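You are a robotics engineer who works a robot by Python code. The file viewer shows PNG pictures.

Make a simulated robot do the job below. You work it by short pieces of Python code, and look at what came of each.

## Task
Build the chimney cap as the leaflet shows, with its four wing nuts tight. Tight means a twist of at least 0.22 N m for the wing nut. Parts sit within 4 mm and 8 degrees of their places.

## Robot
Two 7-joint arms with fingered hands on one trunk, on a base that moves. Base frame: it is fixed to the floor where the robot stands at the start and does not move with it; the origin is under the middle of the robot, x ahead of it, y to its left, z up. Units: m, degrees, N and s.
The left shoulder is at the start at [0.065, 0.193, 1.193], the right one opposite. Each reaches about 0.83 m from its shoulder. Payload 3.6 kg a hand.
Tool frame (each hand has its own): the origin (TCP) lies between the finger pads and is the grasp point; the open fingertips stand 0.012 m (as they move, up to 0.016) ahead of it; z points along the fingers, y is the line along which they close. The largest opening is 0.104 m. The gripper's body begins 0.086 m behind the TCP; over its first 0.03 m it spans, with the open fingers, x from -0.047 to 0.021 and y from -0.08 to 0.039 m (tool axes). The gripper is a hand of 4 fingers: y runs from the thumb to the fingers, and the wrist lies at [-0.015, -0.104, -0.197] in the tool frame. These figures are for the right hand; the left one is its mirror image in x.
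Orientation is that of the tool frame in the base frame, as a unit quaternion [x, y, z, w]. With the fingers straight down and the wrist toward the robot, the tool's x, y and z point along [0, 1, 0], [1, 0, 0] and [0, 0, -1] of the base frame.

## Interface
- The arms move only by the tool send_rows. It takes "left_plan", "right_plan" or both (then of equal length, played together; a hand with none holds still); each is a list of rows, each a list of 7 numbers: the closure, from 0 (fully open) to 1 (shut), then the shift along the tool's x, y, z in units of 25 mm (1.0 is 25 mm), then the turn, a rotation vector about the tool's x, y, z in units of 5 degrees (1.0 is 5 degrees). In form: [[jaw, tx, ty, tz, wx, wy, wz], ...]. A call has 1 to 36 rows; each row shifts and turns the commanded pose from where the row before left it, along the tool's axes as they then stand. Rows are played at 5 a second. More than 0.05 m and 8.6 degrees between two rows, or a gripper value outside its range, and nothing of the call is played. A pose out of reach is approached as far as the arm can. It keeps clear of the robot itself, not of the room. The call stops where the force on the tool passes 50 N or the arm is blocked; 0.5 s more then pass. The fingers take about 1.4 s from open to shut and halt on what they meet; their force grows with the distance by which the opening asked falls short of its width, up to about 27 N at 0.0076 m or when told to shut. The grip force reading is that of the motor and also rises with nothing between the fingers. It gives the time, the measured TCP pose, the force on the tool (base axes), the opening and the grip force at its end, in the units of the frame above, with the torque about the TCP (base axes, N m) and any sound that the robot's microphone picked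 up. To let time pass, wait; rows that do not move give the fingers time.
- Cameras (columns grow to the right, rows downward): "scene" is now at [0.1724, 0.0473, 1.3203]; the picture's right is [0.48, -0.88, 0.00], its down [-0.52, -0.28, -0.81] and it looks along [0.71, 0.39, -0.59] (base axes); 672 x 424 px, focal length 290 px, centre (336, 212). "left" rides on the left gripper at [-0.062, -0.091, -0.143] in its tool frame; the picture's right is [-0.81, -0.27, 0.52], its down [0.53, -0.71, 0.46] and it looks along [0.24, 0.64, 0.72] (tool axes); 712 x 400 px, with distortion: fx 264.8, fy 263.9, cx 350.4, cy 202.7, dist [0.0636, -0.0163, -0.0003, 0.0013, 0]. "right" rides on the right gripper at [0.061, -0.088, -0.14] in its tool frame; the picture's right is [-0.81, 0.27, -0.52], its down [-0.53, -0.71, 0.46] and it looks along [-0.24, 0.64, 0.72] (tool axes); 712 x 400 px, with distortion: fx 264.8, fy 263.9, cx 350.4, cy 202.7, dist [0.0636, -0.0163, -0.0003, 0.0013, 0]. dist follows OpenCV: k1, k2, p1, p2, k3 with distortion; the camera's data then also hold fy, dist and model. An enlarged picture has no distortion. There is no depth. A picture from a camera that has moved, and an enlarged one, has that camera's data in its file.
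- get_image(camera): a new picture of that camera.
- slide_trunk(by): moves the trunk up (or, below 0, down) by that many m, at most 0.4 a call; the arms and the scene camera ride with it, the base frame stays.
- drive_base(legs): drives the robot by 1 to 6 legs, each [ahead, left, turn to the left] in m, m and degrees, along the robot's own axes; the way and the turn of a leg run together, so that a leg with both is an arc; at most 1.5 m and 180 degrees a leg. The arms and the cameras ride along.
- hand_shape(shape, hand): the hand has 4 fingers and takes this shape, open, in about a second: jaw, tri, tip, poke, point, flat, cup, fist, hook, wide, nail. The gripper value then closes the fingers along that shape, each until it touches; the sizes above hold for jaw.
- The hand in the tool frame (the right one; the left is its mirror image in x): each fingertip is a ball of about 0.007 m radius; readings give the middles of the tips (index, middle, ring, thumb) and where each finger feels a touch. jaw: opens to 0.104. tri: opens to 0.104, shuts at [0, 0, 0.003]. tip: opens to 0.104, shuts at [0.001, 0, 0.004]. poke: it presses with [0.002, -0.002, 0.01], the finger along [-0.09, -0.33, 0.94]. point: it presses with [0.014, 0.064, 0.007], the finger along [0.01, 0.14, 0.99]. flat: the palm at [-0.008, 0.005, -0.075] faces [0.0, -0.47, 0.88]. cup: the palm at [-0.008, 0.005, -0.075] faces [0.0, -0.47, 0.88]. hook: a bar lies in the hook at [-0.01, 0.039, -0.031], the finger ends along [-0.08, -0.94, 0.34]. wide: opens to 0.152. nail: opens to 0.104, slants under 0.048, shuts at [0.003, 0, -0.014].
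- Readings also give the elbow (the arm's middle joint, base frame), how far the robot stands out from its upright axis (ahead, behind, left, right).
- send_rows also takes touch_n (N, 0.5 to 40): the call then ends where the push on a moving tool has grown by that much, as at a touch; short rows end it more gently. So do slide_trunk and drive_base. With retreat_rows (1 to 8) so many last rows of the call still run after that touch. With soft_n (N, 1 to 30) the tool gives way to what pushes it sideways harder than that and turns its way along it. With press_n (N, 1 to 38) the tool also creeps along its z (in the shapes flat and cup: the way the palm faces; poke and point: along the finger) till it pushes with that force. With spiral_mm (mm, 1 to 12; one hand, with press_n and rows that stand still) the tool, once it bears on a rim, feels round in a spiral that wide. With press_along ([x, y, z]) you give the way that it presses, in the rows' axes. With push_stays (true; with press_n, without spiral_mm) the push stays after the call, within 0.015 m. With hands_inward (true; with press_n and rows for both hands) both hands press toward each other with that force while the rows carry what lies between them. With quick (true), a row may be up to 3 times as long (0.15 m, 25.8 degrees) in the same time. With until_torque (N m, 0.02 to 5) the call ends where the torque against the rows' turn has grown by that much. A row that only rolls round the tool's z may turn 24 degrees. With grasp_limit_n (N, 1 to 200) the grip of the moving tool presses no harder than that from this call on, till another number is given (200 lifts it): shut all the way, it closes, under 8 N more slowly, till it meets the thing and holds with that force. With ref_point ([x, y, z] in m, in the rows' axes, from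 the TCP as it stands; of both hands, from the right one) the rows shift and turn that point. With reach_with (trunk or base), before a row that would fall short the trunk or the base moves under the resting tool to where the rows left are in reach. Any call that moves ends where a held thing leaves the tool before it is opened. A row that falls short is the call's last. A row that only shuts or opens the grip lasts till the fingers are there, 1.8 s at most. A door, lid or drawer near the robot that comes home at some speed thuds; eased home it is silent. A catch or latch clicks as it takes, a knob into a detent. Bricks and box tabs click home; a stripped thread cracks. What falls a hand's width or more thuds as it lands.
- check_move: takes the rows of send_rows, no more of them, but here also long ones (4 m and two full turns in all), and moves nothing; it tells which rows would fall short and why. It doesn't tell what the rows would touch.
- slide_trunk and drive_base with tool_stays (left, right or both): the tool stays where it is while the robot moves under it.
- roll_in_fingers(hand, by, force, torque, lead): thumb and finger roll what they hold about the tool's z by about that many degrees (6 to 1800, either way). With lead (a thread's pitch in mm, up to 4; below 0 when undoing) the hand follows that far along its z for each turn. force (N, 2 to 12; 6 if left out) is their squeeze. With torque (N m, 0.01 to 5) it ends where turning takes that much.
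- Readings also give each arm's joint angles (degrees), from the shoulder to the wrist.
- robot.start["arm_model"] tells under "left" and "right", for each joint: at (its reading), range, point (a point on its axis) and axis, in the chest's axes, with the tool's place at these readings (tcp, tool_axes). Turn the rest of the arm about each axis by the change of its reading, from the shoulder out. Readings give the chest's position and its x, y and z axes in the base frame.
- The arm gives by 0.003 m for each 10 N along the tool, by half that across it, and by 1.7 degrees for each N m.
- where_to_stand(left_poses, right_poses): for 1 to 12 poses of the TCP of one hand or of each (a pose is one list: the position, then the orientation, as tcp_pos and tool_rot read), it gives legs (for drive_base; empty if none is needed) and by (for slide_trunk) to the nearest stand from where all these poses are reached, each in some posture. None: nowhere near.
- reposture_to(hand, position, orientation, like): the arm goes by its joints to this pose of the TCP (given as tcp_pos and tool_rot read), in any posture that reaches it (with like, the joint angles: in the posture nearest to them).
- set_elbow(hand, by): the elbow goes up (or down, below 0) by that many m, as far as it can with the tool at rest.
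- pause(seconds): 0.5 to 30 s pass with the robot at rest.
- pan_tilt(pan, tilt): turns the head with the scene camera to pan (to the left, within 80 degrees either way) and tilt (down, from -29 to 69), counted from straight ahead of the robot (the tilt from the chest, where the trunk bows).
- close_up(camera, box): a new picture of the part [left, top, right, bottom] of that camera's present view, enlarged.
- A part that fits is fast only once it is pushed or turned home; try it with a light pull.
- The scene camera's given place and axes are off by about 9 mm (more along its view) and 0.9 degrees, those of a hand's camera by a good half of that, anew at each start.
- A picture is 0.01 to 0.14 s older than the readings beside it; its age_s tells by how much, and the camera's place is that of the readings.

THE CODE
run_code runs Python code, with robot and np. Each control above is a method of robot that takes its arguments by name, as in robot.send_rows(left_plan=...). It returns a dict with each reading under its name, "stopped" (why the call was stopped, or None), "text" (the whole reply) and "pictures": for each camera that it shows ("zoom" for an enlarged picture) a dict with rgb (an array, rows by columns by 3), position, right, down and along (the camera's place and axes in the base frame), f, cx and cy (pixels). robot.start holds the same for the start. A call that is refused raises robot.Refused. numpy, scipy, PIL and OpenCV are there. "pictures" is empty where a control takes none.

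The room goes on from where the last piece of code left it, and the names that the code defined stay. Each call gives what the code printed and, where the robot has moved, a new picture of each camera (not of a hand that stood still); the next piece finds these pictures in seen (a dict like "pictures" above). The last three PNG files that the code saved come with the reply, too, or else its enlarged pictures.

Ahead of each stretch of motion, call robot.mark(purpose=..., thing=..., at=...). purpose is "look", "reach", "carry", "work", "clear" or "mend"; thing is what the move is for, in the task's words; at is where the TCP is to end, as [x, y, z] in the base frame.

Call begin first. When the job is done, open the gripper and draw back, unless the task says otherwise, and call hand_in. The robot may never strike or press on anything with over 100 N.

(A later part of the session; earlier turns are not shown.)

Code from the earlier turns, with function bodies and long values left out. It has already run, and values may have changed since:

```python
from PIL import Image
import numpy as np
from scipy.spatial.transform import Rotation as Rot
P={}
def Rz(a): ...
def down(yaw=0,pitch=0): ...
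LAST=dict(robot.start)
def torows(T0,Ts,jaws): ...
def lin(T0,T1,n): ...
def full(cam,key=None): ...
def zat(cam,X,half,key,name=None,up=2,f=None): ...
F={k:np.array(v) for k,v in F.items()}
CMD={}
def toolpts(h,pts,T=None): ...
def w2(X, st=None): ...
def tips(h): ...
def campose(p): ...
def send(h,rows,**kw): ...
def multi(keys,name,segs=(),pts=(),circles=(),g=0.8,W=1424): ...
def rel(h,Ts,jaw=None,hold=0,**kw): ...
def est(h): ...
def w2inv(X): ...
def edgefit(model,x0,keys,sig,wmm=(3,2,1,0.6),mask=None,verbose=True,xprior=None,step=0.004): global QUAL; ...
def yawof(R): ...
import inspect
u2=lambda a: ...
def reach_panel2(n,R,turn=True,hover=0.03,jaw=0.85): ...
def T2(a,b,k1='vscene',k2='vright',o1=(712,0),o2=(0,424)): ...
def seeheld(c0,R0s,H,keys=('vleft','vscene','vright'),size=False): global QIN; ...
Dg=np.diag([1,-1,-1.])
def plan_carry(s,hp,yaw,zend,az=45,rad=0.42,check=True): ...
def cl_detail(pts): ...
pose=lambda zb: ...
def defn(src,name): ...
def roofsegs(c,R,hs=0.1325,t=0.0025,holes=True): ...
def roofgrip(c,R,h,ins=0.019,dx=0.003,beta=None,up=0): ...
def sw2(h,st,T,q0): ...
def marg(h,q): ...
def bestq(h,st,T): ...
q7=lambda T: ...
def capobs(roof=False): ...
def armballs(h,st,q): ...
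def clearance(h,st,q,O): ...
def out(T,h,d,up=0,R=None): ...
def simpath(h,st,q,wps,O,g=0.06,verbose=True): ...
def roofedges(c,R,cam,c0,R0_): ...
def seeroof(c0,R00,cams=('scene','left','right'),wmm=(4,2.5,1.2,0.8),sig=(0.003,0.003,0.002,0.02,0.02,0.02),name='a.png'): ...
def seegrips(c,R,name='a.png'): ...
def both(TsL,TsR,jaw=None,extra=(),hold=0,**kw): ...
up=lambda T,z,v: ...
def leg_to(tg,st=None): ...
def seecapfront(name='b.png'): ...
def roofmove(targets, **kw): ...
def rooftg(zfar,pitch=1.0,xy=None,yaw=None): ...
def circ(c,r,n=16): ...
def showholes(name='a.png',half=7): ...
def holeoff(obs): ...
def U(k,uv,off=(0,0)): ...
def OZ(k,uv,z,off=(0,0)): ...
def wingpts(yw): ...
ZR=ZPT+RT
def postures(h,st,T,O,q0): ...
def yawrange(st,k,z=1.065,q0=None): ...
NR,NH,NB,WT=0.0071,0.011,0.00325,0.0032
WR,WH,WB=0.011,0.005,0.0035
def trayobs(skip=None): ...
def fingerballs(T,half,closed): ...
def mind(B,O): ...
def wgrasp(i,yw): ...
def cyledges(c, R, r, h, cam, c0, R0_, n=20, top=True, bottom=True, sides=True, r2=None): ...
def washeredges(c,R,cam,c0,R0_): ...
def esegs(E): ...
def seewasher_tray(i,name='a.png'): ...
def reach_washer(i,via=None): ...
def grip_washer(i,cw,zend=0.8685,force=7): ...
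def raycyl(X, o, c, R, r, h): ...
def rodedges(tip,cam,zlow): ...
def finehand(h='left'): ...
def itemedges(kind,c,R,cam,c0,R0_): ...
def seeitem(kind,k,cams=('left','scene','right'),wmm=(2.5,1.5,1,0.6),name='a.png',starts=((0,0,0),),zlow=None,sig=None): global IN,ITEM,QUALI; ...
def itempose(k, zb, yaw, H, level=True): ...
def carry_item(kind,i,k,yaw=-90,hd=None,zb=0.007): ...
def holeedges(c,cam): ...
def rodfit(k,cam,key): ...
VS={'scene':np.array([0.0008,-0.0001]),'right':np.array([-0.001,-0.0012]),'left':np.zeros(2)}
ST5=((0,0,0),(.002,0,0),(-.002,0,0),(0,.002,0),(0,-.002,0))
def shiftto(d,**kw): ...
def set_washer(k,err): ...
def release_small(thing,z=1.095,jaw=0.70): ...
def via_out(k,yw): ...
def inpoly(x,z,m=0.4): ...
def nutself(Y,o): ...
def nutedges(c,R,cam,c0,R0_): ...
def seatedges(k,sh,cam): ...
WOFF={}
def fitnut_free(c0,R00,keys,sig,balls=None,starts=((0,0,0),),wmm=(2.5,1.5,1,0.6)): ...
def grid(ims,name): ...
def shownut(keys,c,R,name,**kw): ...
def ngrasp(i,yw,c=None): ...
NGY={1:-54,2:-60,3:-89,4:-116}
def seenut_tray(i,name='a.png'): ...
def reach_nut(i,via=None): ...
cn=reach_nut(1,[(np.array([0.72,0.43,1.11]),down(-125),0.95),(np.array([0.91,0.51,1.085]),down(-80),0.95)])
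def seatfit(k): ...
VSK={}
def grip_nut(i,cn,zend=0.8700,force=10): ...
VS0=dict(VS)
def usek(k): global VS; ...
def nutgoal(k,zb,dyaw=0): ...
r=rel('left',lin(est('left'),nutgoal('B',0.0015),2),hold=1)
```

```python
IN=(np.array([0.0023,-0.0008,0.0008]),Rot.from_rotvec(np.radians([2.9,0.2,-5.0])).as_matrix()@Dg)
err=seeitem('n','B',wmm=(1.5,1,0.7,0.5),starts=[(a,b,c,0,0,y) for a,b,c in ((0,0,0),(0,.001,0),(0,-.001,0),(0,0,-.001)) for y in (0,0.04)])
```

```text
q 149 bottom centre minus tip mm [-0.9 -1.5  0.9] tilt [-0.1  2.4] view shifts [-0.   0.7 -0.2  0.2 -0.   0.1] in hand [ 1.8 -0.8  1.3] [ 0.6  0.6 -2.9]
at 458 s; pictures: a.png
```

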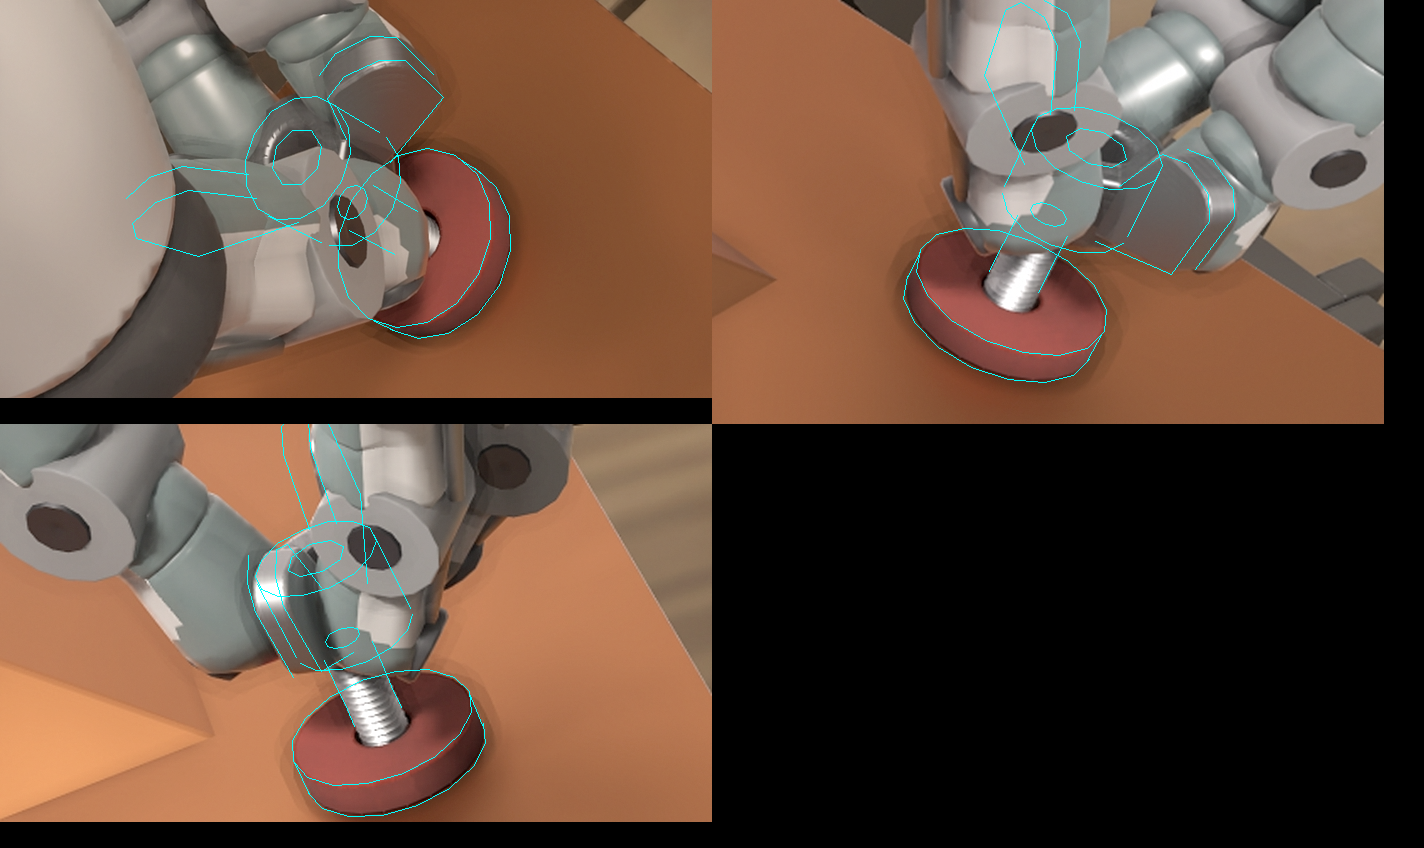

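```python
def finehand(h='left'):
    ft=np.array(LAST[h+'_fingertips']);B=[]
    for f in ft[:3]:
        dip=f+[0,0.0105,-0.0125];pip=np.array([f[0],0.5*f[1]+0.028,-0.032]);mcp=np.array([f[0],0.018,-0.075])
        B+=[[*f,0.0068],[*(f+dip)/2,0.0068],[*dip,0.009],[*(dip+pip)/2,0.008],[*pip,0.011]]+[[*(pip+(mcp-pip)*t),0.011] for t in (0.3,0.6,1)]
    f=ft[3];ip=f+[0,-0.014,-0.013];mp=np.array([0,0.5*f[1]-0.040,-0.040])
    B+=[[*f,0.0078],[*(f+ip)/2,0.0078],[*ip,0.0115],[*(ip+mp)/2,0.010],[*mp,0.014],[0,-0.05,-0.062,0.02],[0.005,-0.05,-0.09,0.028],[0.012,0,-0.095,0.035],[0.012,-0.04,-0.12,0.04]]
    B=np.array(B);return np.c_[w2(toolpts(h,B[:,:3],est(h))),B[:,3]]
IN=(np.array([0.0023,-0.0008,0.0008]),Rot.from_rotvec(np.radians([2.9,0.2,-4.6])).as_matrix()@Dg)
err=seeitem('n','B',wmm=(2,1.2,0.7,0.5),starts=[(a,b,c,0,0,0) for a,b,c in ((0,0,0),(0,.001,0),(0,-.001,0),(0,0,-.001),(0,-.001,-.001))])
multi(['vleft','vscene','vright'],'b.png',circles=[(b[:3],b[3]) for b in finehand()])
```

```text
q 161 bottom centre minus tip mm [-1.2 -2.   1.1] tilt [0.3 4.1] view shifts [ 0.   0.6 -0.3  0.3 -0.  -0. ] in hand [ 1.7 -0.7  1.1] [-1.1  0.5 -2.7]
at 458 s; pictures: a.png, b.png
```

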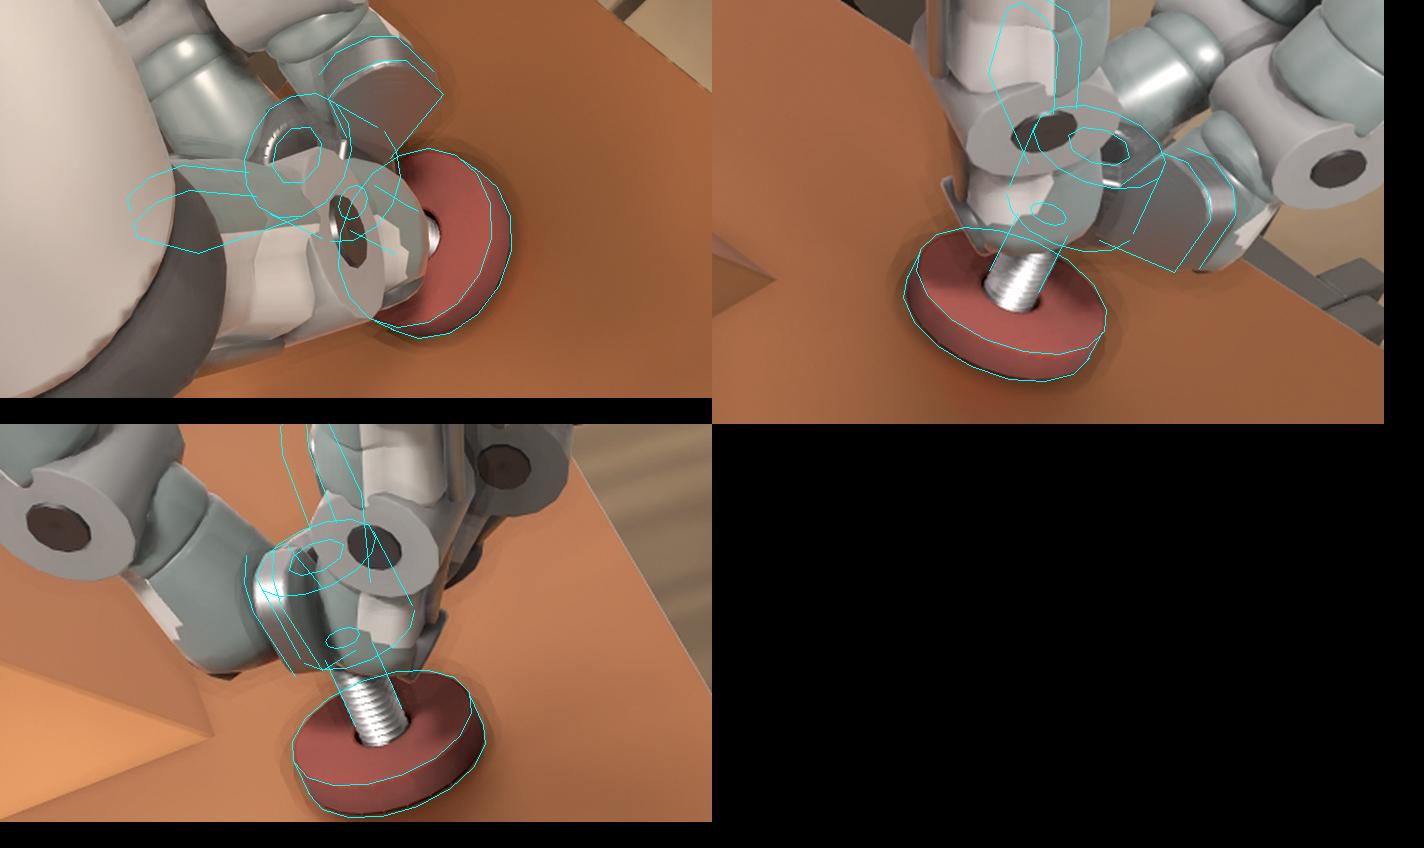

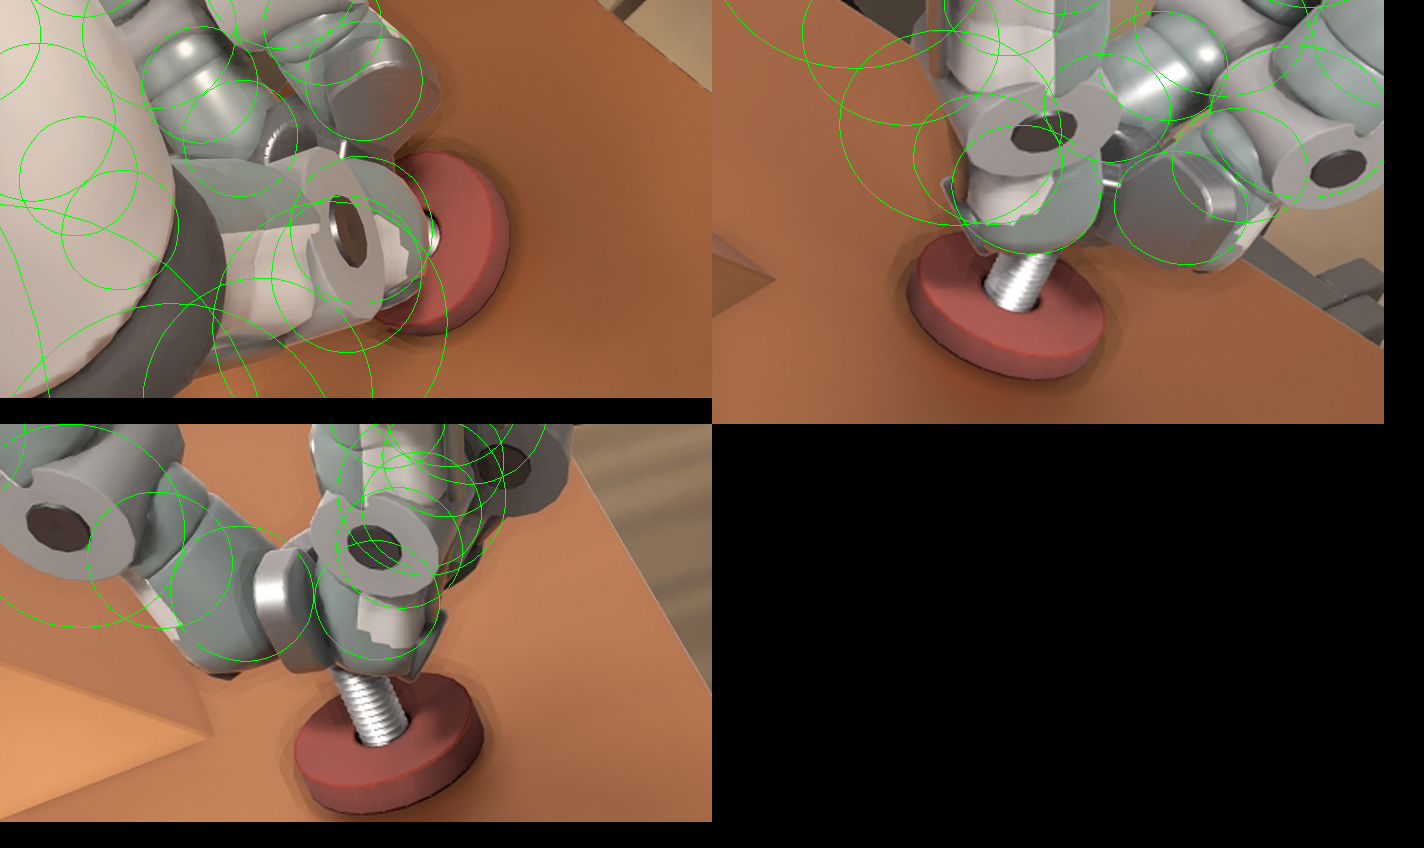

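```python
def rayblock2(X,o,balls):
    v=X-o;L=np.linalg.norm(v);v=v/L;q=balls[:,:3]-o;t=q@v;h2=(balls[:,3]+0.0005)**2-(np.einsum('ij,ij->i',q,q)-t*t)
    return bool(np.any((h2>0)&(t>0)&(t-np.sqrt(np.maximum(h2,0))<L-0.0012)))
defn(inspect.getsource(seeitem).replace('rayblock(','rayblock2('),'seeitem');defn(inspect.getsource(fitnut_free).replace('rayblock(','rayblock2('),'fitnut_free')
IN=(np.array([0.0023,-0.0008,0.0008]),Rot.from_rotvec(np.radians([2.9,0.2,-4.6])).as_matrix()@Dg)
ST9=[(a,b,c,0,0,0) for a,b,c in ((0,0,0),(0,.001,0),(0,-.001,0),(0,0,-.001),(0,0,.001),(.001,0,0),(-.001,0,0))]
err=seeitem('n','B',wmm=(2,1.2,0.7,0.5),starts=ST9)
```

```text
q 177 bottom centre minus tip mm [-1.2 -2.1  1.2] tilt [0.3 4.3] view shifts [-0.   0.7 -0.2  0.3 -0.   0. ] in hand [ 1.6 -0.6  1. ] [-1.4  0.6 -2.7]
at 458 s; pictures: a.png
```

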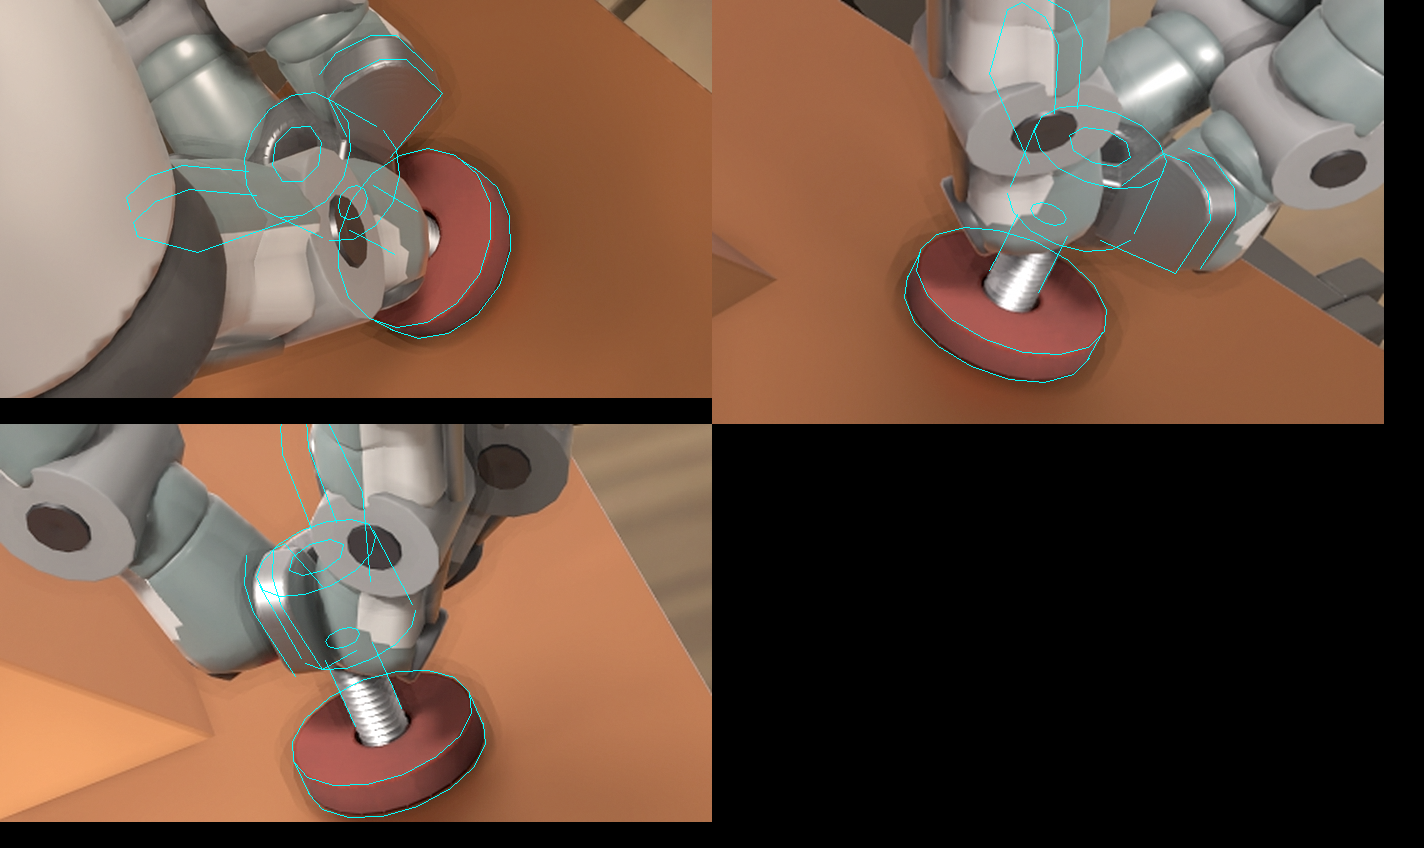

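```python
IN=(np.array([0.0023,-0.0008,0.0008]),Rot.from_rotvec(np.radians([2.9,0.2,-4.6])).as_matrix()@Dg)
err=seeitem('n','B',wmm=(2,1.2,0.7,0.5),starts=ST9,sig=[0.003,0.003,0.003,0.001,0.001,0.001])
zat('right',ITEM[0]+ITEM[1]@[-0.012,0,0],7,'k1');zat('left',ITEM[0]+ITEM[1]@[-0.008,0,0],22,'k2');zat('scene',ITEM[0]+ITEM[1]@[-0.008,0,0],12,'k3')
multi(['k1','k2','k3'],'b.png',g=0.7)
```

```text
q 177 bottom centre minus tip mm [-1.1 -0.8  1.1] tilt [-0.2  0.1] view shifts [ 0.   0.9 -0.2  0.2 -0.  -0. ] in hand [ 1.6 -1.   1.1] [ 2.9  0.2 -4.6]
at 458 s; pictures: a.png, b.png
```

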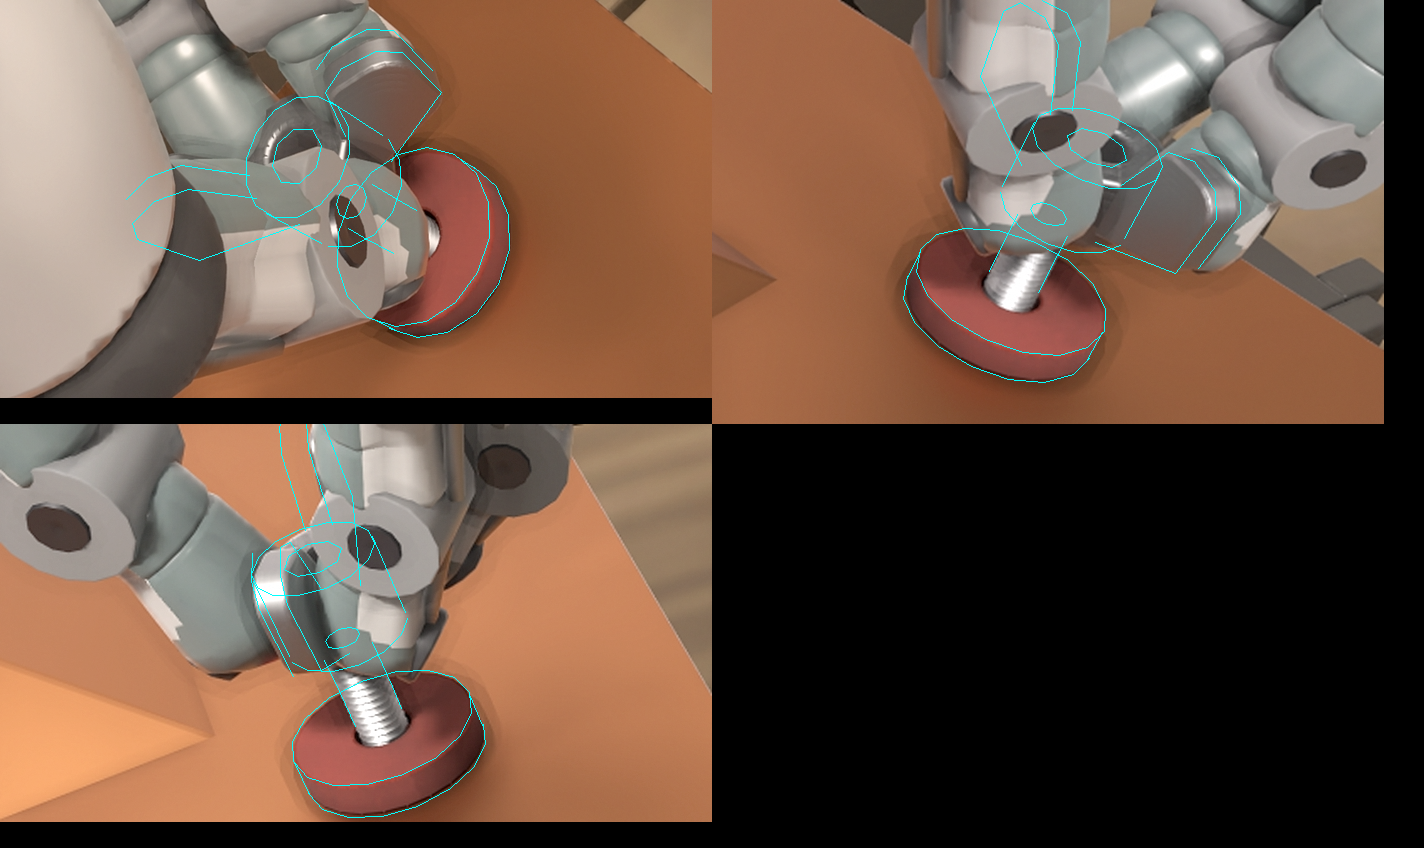

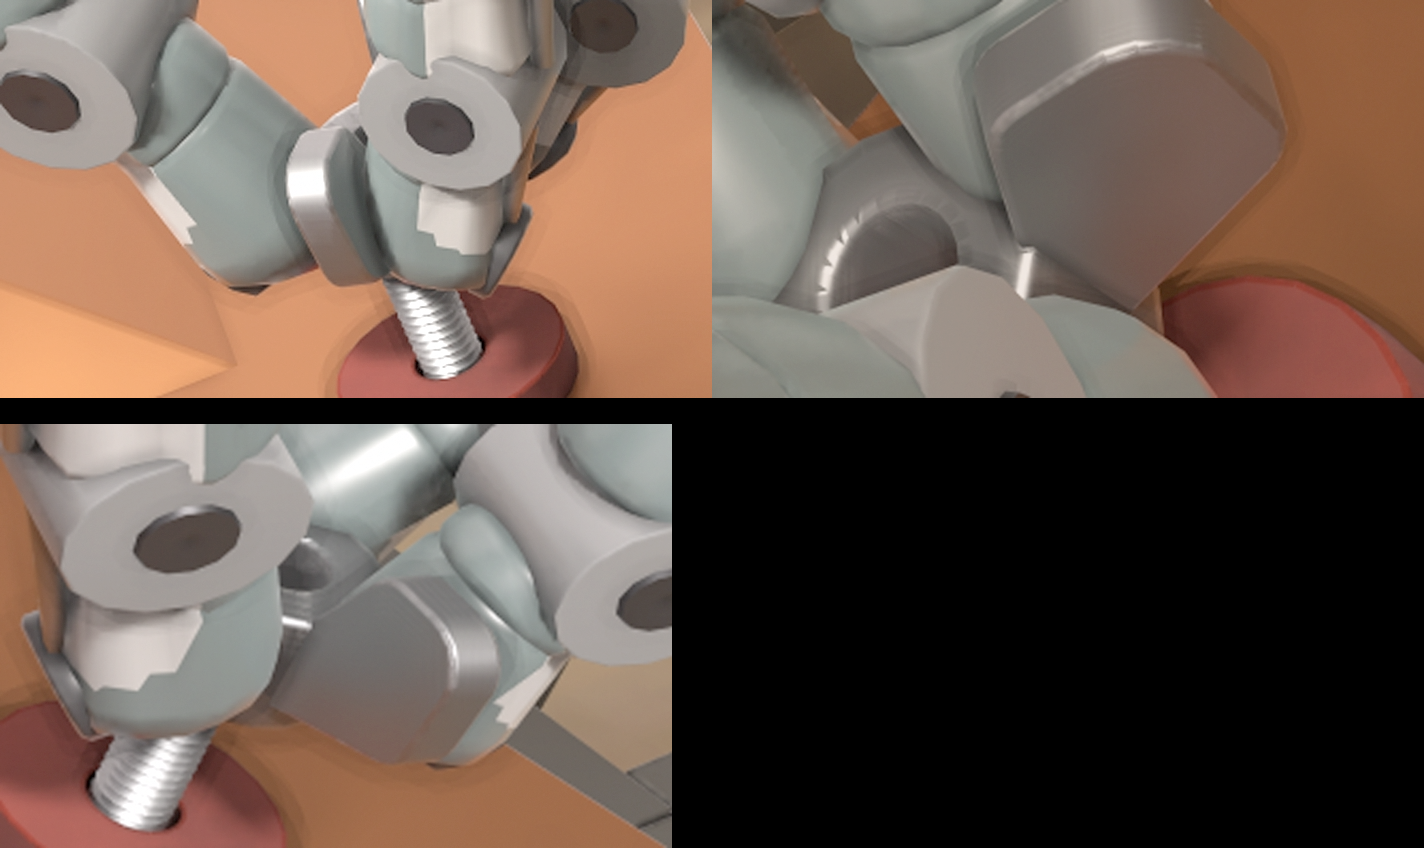

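```python
import inspect
usek('B')
IN_save=IN
err=seeitem('n','B',sig=[0.002,0.002,0.002,0.02,0.02,0.1])
print(est('left')[0], yawof(est('left')[1]))
for k in ['left_ft_force','left_torque','left_width','left_fingertips','left_joint angles',"left joints allow a turn about the tool's z of"]: print(k,LAST[k])
```

```text
q 167 bottom centre minus tip mm [-1.1 -2.3  0.7] tilt [0.1 4.8] view shifts [ 0.1  0.6 -0.3  0.4 -0.1 -0.1] in hand [ 1.7 -0.5  1.5] [-1.8  1.  -3.1]
[0.6196 0.1722 1.0677] -104.95281193289115
left_ft_force [-0.6, 0.5, -0.7]
left_torque [0.01, -0.03, -0.01]
left_width 0.0031
left_fingertips [[-0.007, 0.0061, 0.0045], [0.0106, 0.0083, 0.0047], [0.0266, 0.0031, 0.0001], [-0.0017, -0.0108, 0.0035]]
left_joint angles [113.7, 34.4, -74.6, 107.4, 78.0, -66.7, 21.9]
left joints allow a turn about the tool's z of [160.0, -180.0]
at 458 s; pictures: a.png
```

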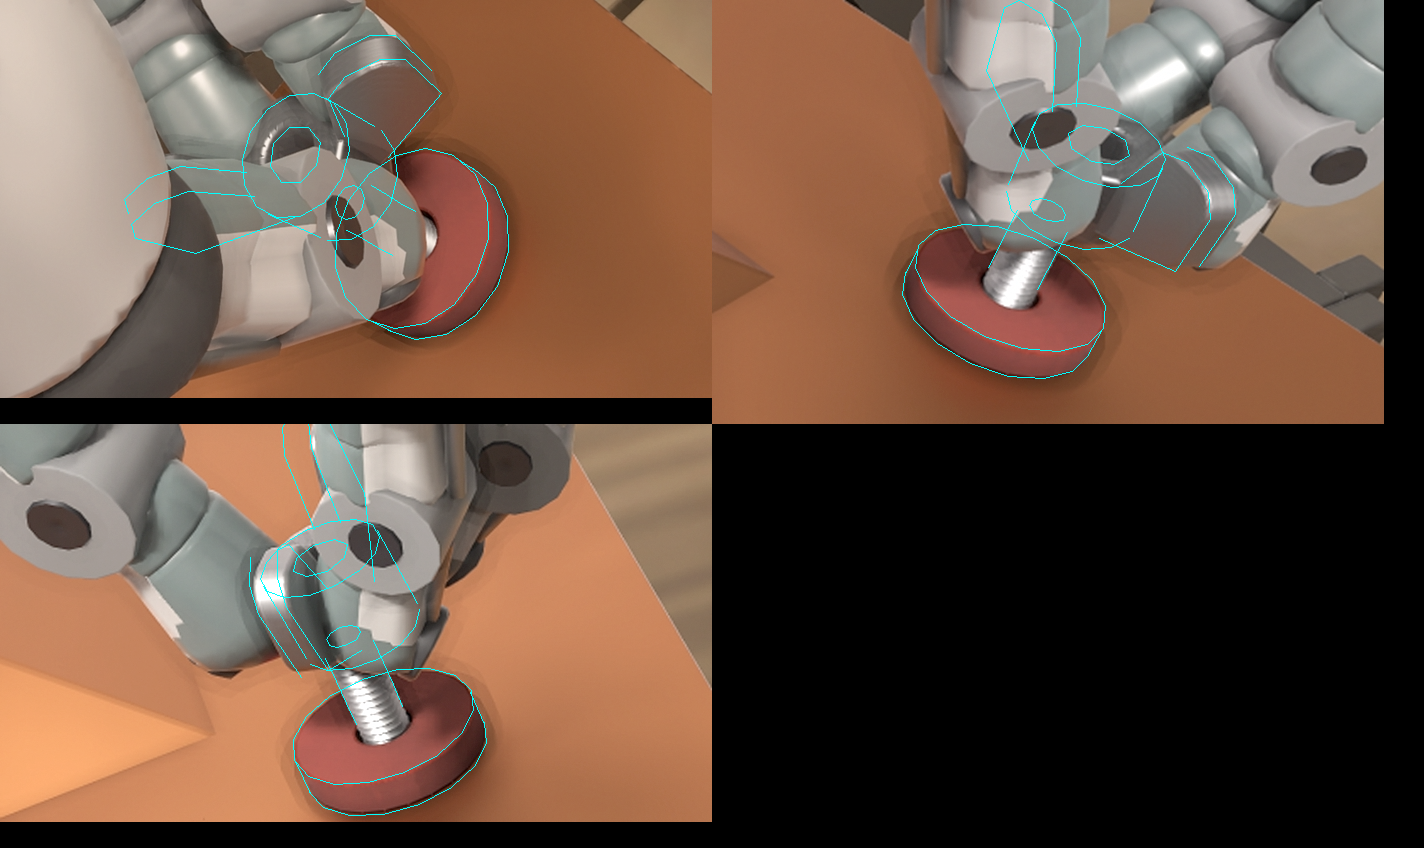

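```python
IN=IN_save
T=est('left');robot.mark(purpose='carry',thing='wing nut',at=(T[0]+[0.0011,0.0015,-0.003]).tolist())
r=shiftto([[0.0011,0.0015,0],[0.0011,0.0015,-0.001],[0.0011,0.0015,-0.002],[0.0011,0.0015,-0.003],[0.0011,0.0015,-0.004],[0.0011,0.0015,-0.005]],touch_n=2.5)
print(est('left')[0]-T[0])
err=seeitem('n','B',sig=[0.002,0.002,0.002,0.01,0.01,0.1])
```

```text
left: p [0.6211 0.1748 1.0676] w 0.0034 grip 10.6 F [0.8, -0.4, 1.3] tq [-0.04, 0.0, 0.0] q [113.5, 34.7, -74.5, 107.6, 78.0, -66.7, 21.7] | err mm [0.4 1.1 4.9] deg [0.04 0.   0.  ]
t 459.6 stopped: stopped in row 5 (left hand): the force on the tool changed by as much as was asked; the commanded pose now lies on the row's line, as far along as the tool got ['left_touch: [[-0.0044, 0.0037, 0.0041], [0.0083, 0.0062, 0.0042], [0.0217, 0.003, -0.0013], [0.0012, -0.0065, 0.0038]]', "left joints allow a turn about the tool's z of: [160.0, -180.0]", "stopped in row 5 (left hand): the force on the tool changed by as much as was asked; the commanded pose now lies on the row's line, as far along as the tool got"]
[ 0.0018  0.0017 -0.0008]
q 173 bottom centre minus tip mm [ 0.7 -0.1  0.6] tilt [-0.3  4.4] view shifts [ 0.1  0.8 -0.   0.3  0.1 -0.1] in hand [ 1.6 -0.8  0.8] [-1.4  1.3 -2.8]
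at 460 s; pictures: scene, a.png
```

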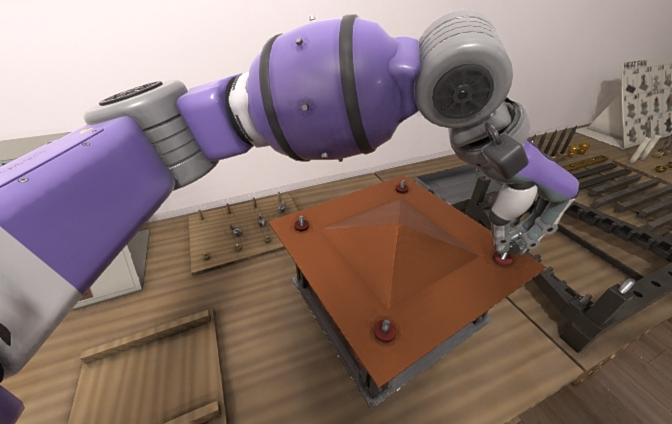

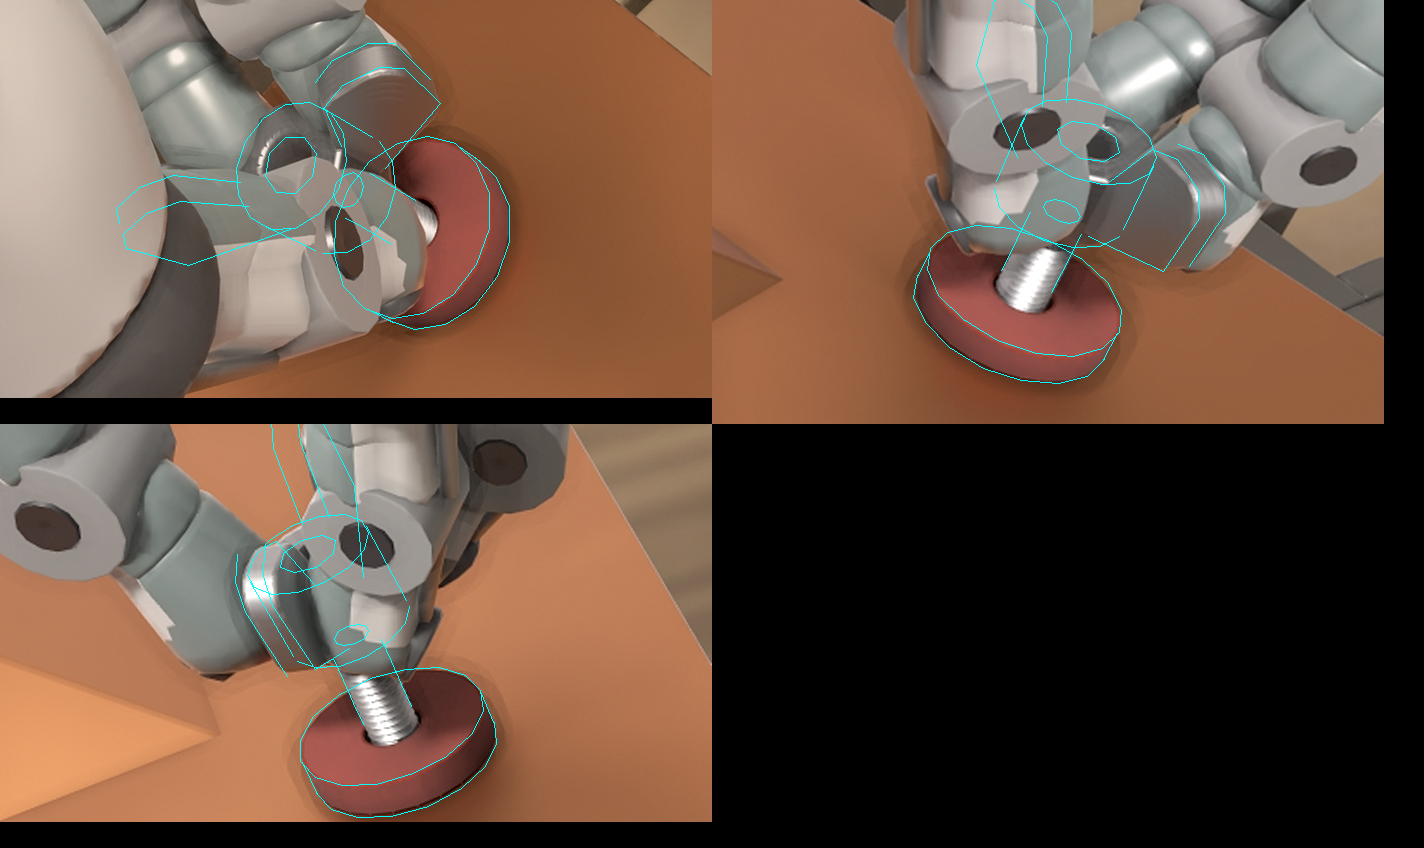

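```python
def nutaxis_rows(angles,pivot,dz=None,Rend=None,jaw=1.0):
    # rows that turn the tool CW (seen from above) about a vertical line through pivot (robot frame)
    T=est('left');Ts=[];n=len(angles)
    lev=np.zeros(3) if Rend is None else Rot.from_matrix(Rend@T[1].T).as_rotvec()
    for i,a in enumerate(angles):
        Q=Rz(-a)@Rot.from_rotvec(lev*min(1,(i+1)/2)).as_matrix()
        Ts.append((pivot+Q@(T[0]-pivot)-[0,0,0 if dz is None else dz[i]],Q@T[1]))
    return Ts,torows(T,Ts,jaw)
T=est('left');piv=w2inv(F['Btip'])
Ts,rows=nutaxis_rows([0,0,0,0],piv,Rend=down(yawof(T[1])))
print(np.round(rows,3),Ts[-1][0])
robot.mark(purpose='work',thing='wing nut',at=Ts[-1][0].tolist())
CMD['left']=Ts[-1]
r=send('left',rows,press_n=3)
print(r.get('left_mean force'),est('left')[0]-T[0])
err=seeitem('n','B',sig=[0.002,0.002,0.002,0.02,0.02,0.1])
```

```text
[[ 1.     0.001  0.012  0.001  0.286 -0.016  0.   ]
 [ 1.     0.001  0.012  0.001  0.286 -0.016  0.   ]
 [ 1.     0.     0.     0.     0.     0.     0.   ]
 [ 1.     0.     0.     0.     0.     0.     0.   ]] [0.6213 0.1733 1.0669]
left: p [0.6208 0.1747 1.0665] w 0.0038 grip 10.0 F [-0.5, -0.4, 2.6] tq [0.02, 0.0, 0.0] q [114.6, 32.8, -75.0, 105.1, 79.9, -69.4, 20.9] | err mm [-0.5  1.4 -0.4] deg [0.24 0.08 0.23]
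t 460.7 stopped: None ['left_mean force: [0.29, -0.1, 2.94]', 'left_touch: [[-0.004, 0.0042, 0.0049], [0.008, 0.0059, 0.0039], [0.0224, 0.0014, -0.0011], [0.0014, -0.0056, 0.0029]]', 'right_mean force: [-0.03, -0.01, 0.0]', "left joints allow a turn about the tool's z of: [120.0, -180.0]"]
[0.29, -0.1, 2.94] [ 0.0001  0.0001 -0.0007]
q 184 bottom centre minus tip mm [ 0.9 -0.4  0.3] tilt [-0.8 -0.2] view shifts [-0.5  0.3 -0.1  0.1  0.1 -0. ] in hand [1.9 0.4 0.3] [0.2 0.8 0. ]
at 461 s; pictures: scene, left, a.png
```

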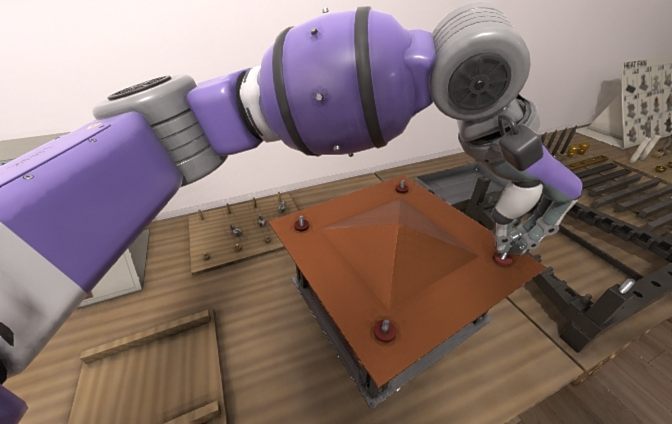

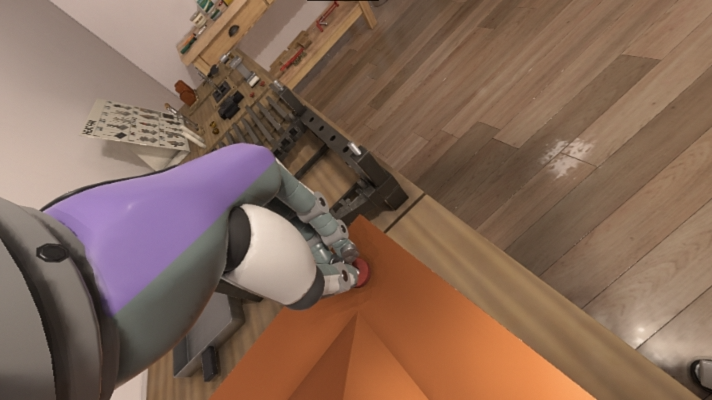

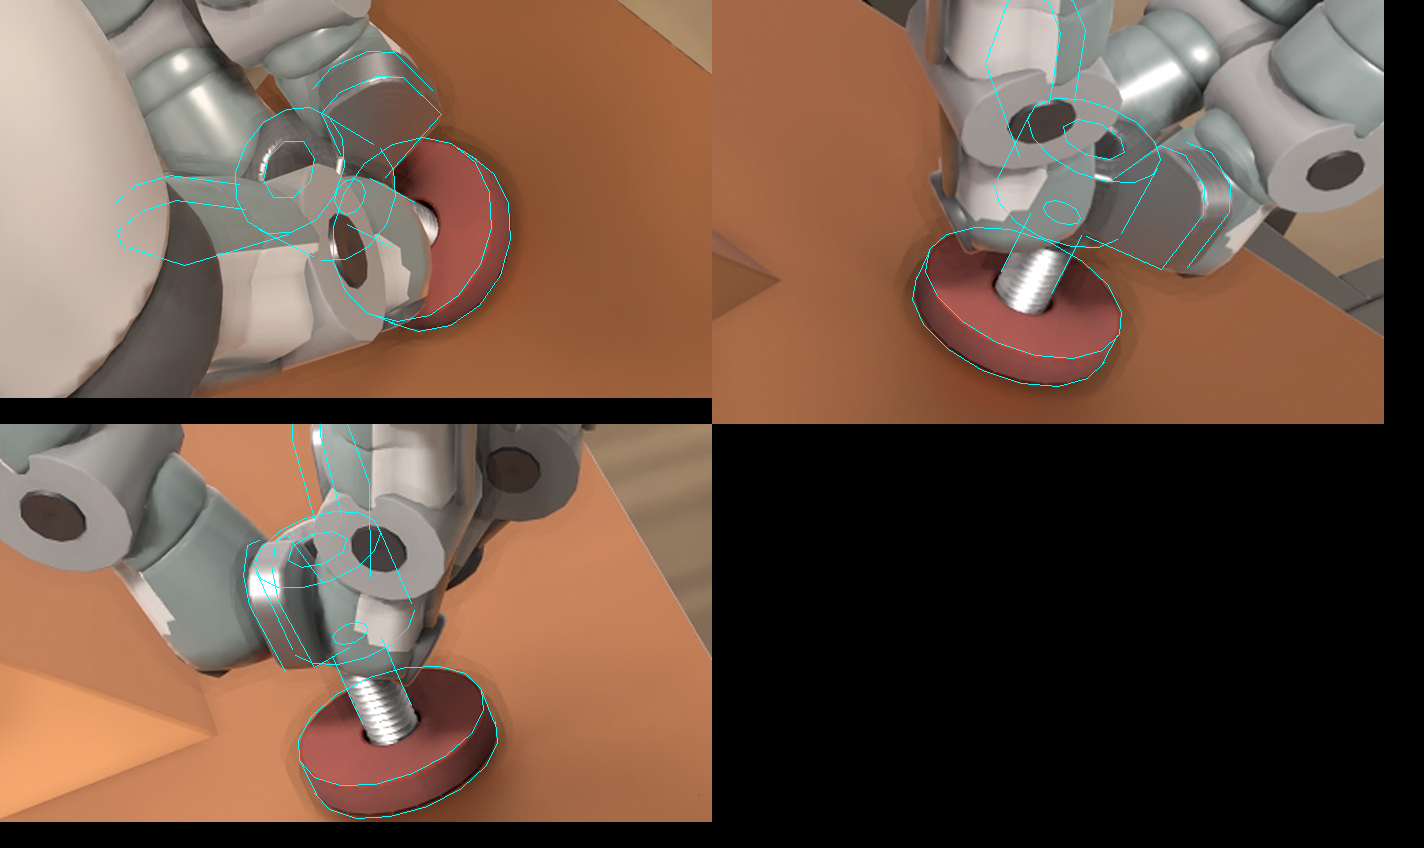

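```python
T=est('left');d=T[1].T@np.array([-0.0009,0.0004,0])/0.025
rows=[[1.0,d[0],d[1],0,0,0,0]]+[[1.0,0,0,0,0,0,a/5] for a in (6,12,14,14,14,14,12,6)]+[[1.0,0,0,0,0,0,0]]*2
ref=[float(IN[0][0]),float(IN[0][1]),0.0]
print(robot.check_move(left_plan=rows)['text'][:300])
robot.mark(purpose='work',thing='wing nut',at=T[0].tolist())
CMD['left']=(T[0],Rz(-92)@T[1])
r=send('left',rows,press_n=3,ref_point=ref)
print(r.get('left_mean force'),est('left')[0]-T[0],yawof(est('left')[1]))
err=seeitem('n','B',sig=[0.002,0.002,0.002,0.03,0.03,0.15])
```

```text
every row is in reach
left fingertips at the last pose, as now bent (base frame): [[0.616, 0.182, 1.061], [0.608, 0.167, 1.061], [0.61, 0.149, 1.065], [0.631, 0.172, 1.062]]
left: p [0.6225 0.177  1.0563] w 0.0027 grip 10.2 F [2.9, 2.0, 3.3] tq [-0.01, -0.03, 0.04] q [112.0, 8.7, -66.8, 55.4, 112.5, -109.2, -88.7] | err mm [ 1.   3.  -9.9] deg [-0.02  0.51  0.01]
t 463.2 stopped: None ['left_mean force: [2.55, 2.73, 1.05]', 'left_touch: [[-0.0031, 0.0039, 0.0042], [0.0082, 0.0045, 0.0041], [0.0229, 0.0003, -0.0014], [0.0004, -0.0072, 0.0032]]', 'right_mean force: [0.03, 0.17, 0.16]', "left joints allow a turn about the tool's z of: [30.0, -280.0]"]
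[2.55, 2.73, 1.05] [ 0.0012  0.0019 -0.0106] 162.9839636446347
q 50 bottom centre minus tip mm [  3.9  -3.  -13.7] tilt [-0.5  0.1] view shifts [-0.  -0.   0.1  0.6  0.2  0.3] in hand [ 4.  -5.1  3.8] [ 0.9 -0.1 -7.3]
at 463 s; pictures: scene, left, a.png
```

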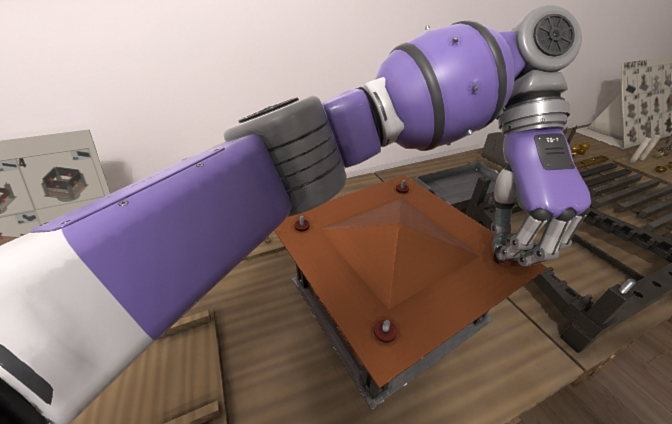

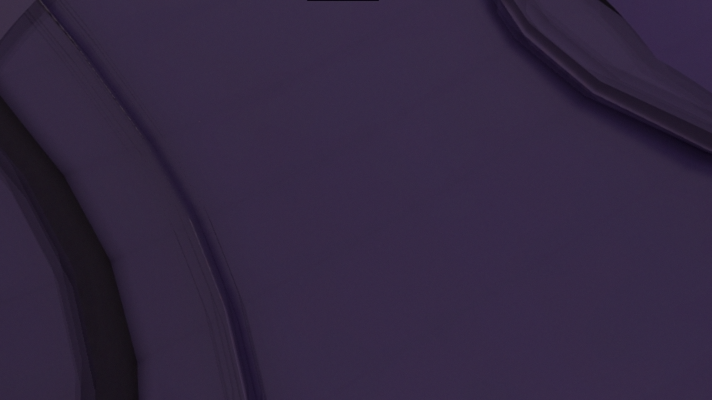

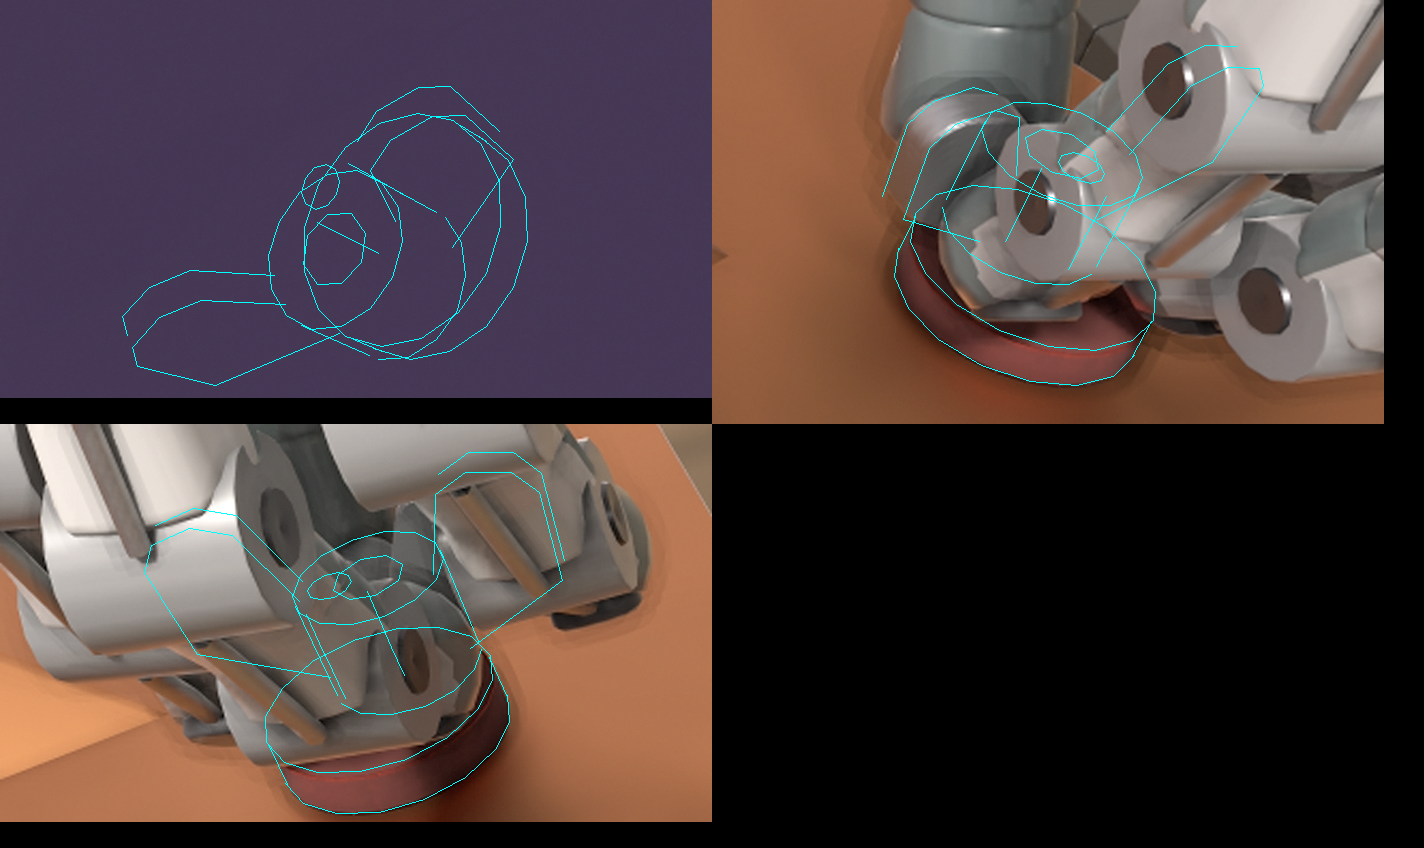

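```python
IN=(np.array([0.0019,0.0004,0.0003]),Dg)
tip=F['Btip']
ims=[]
for cm in ('scene','right'):
    f=full(cm);o,Rc=campose(f);mid=tip-[0,0,0.005];zat(cm,mid,0.04*f['f']/((mid-o)@Rc[:,2]),'v'+cm,f=f);ims.append(Image.fromarray(P['v'+cm]['rgb']))
im=Image.new('RGB',(1424,424));im.paste(ims[0],(0,0));im.paste(ims[1],(712,0));im=im.resize((2136,636),Image.LANCZOS);im.save('a.png')
print(tips('left'),tip,LAST['left_fingertips'])
```

```text
[[0.6186 0.1851 1.0525]
 [0.6114 0.1693 1.0517]
 [0.6141 0.1519 1.0576]
 [0.6343 0.1746 1.0531]] [0.6225 0.1736 1.0545] [[-0.0066, 0.0061, 0.0038], [0.0106, 0.0083, 0.0047], [0.0265, 0.0007, -0.0013], [-0.0012, -0.012, 0.0031]]
at 463 s; pictures: none, as the robot has not moved
```

View a.png

```text
The path a.png is not an absolute path, it should start with `/`. Maybe you meant /a.png?
```

```python
im=Image.new('RGB',(1424,424));im.paste(ims[0],(0,0));im.paste(ims[1],(712,0));im.save('b.png')
import os;print(os.getcwd())
```

```text
/workdir/runs/start0
at 463 s; pictures: b.png
```

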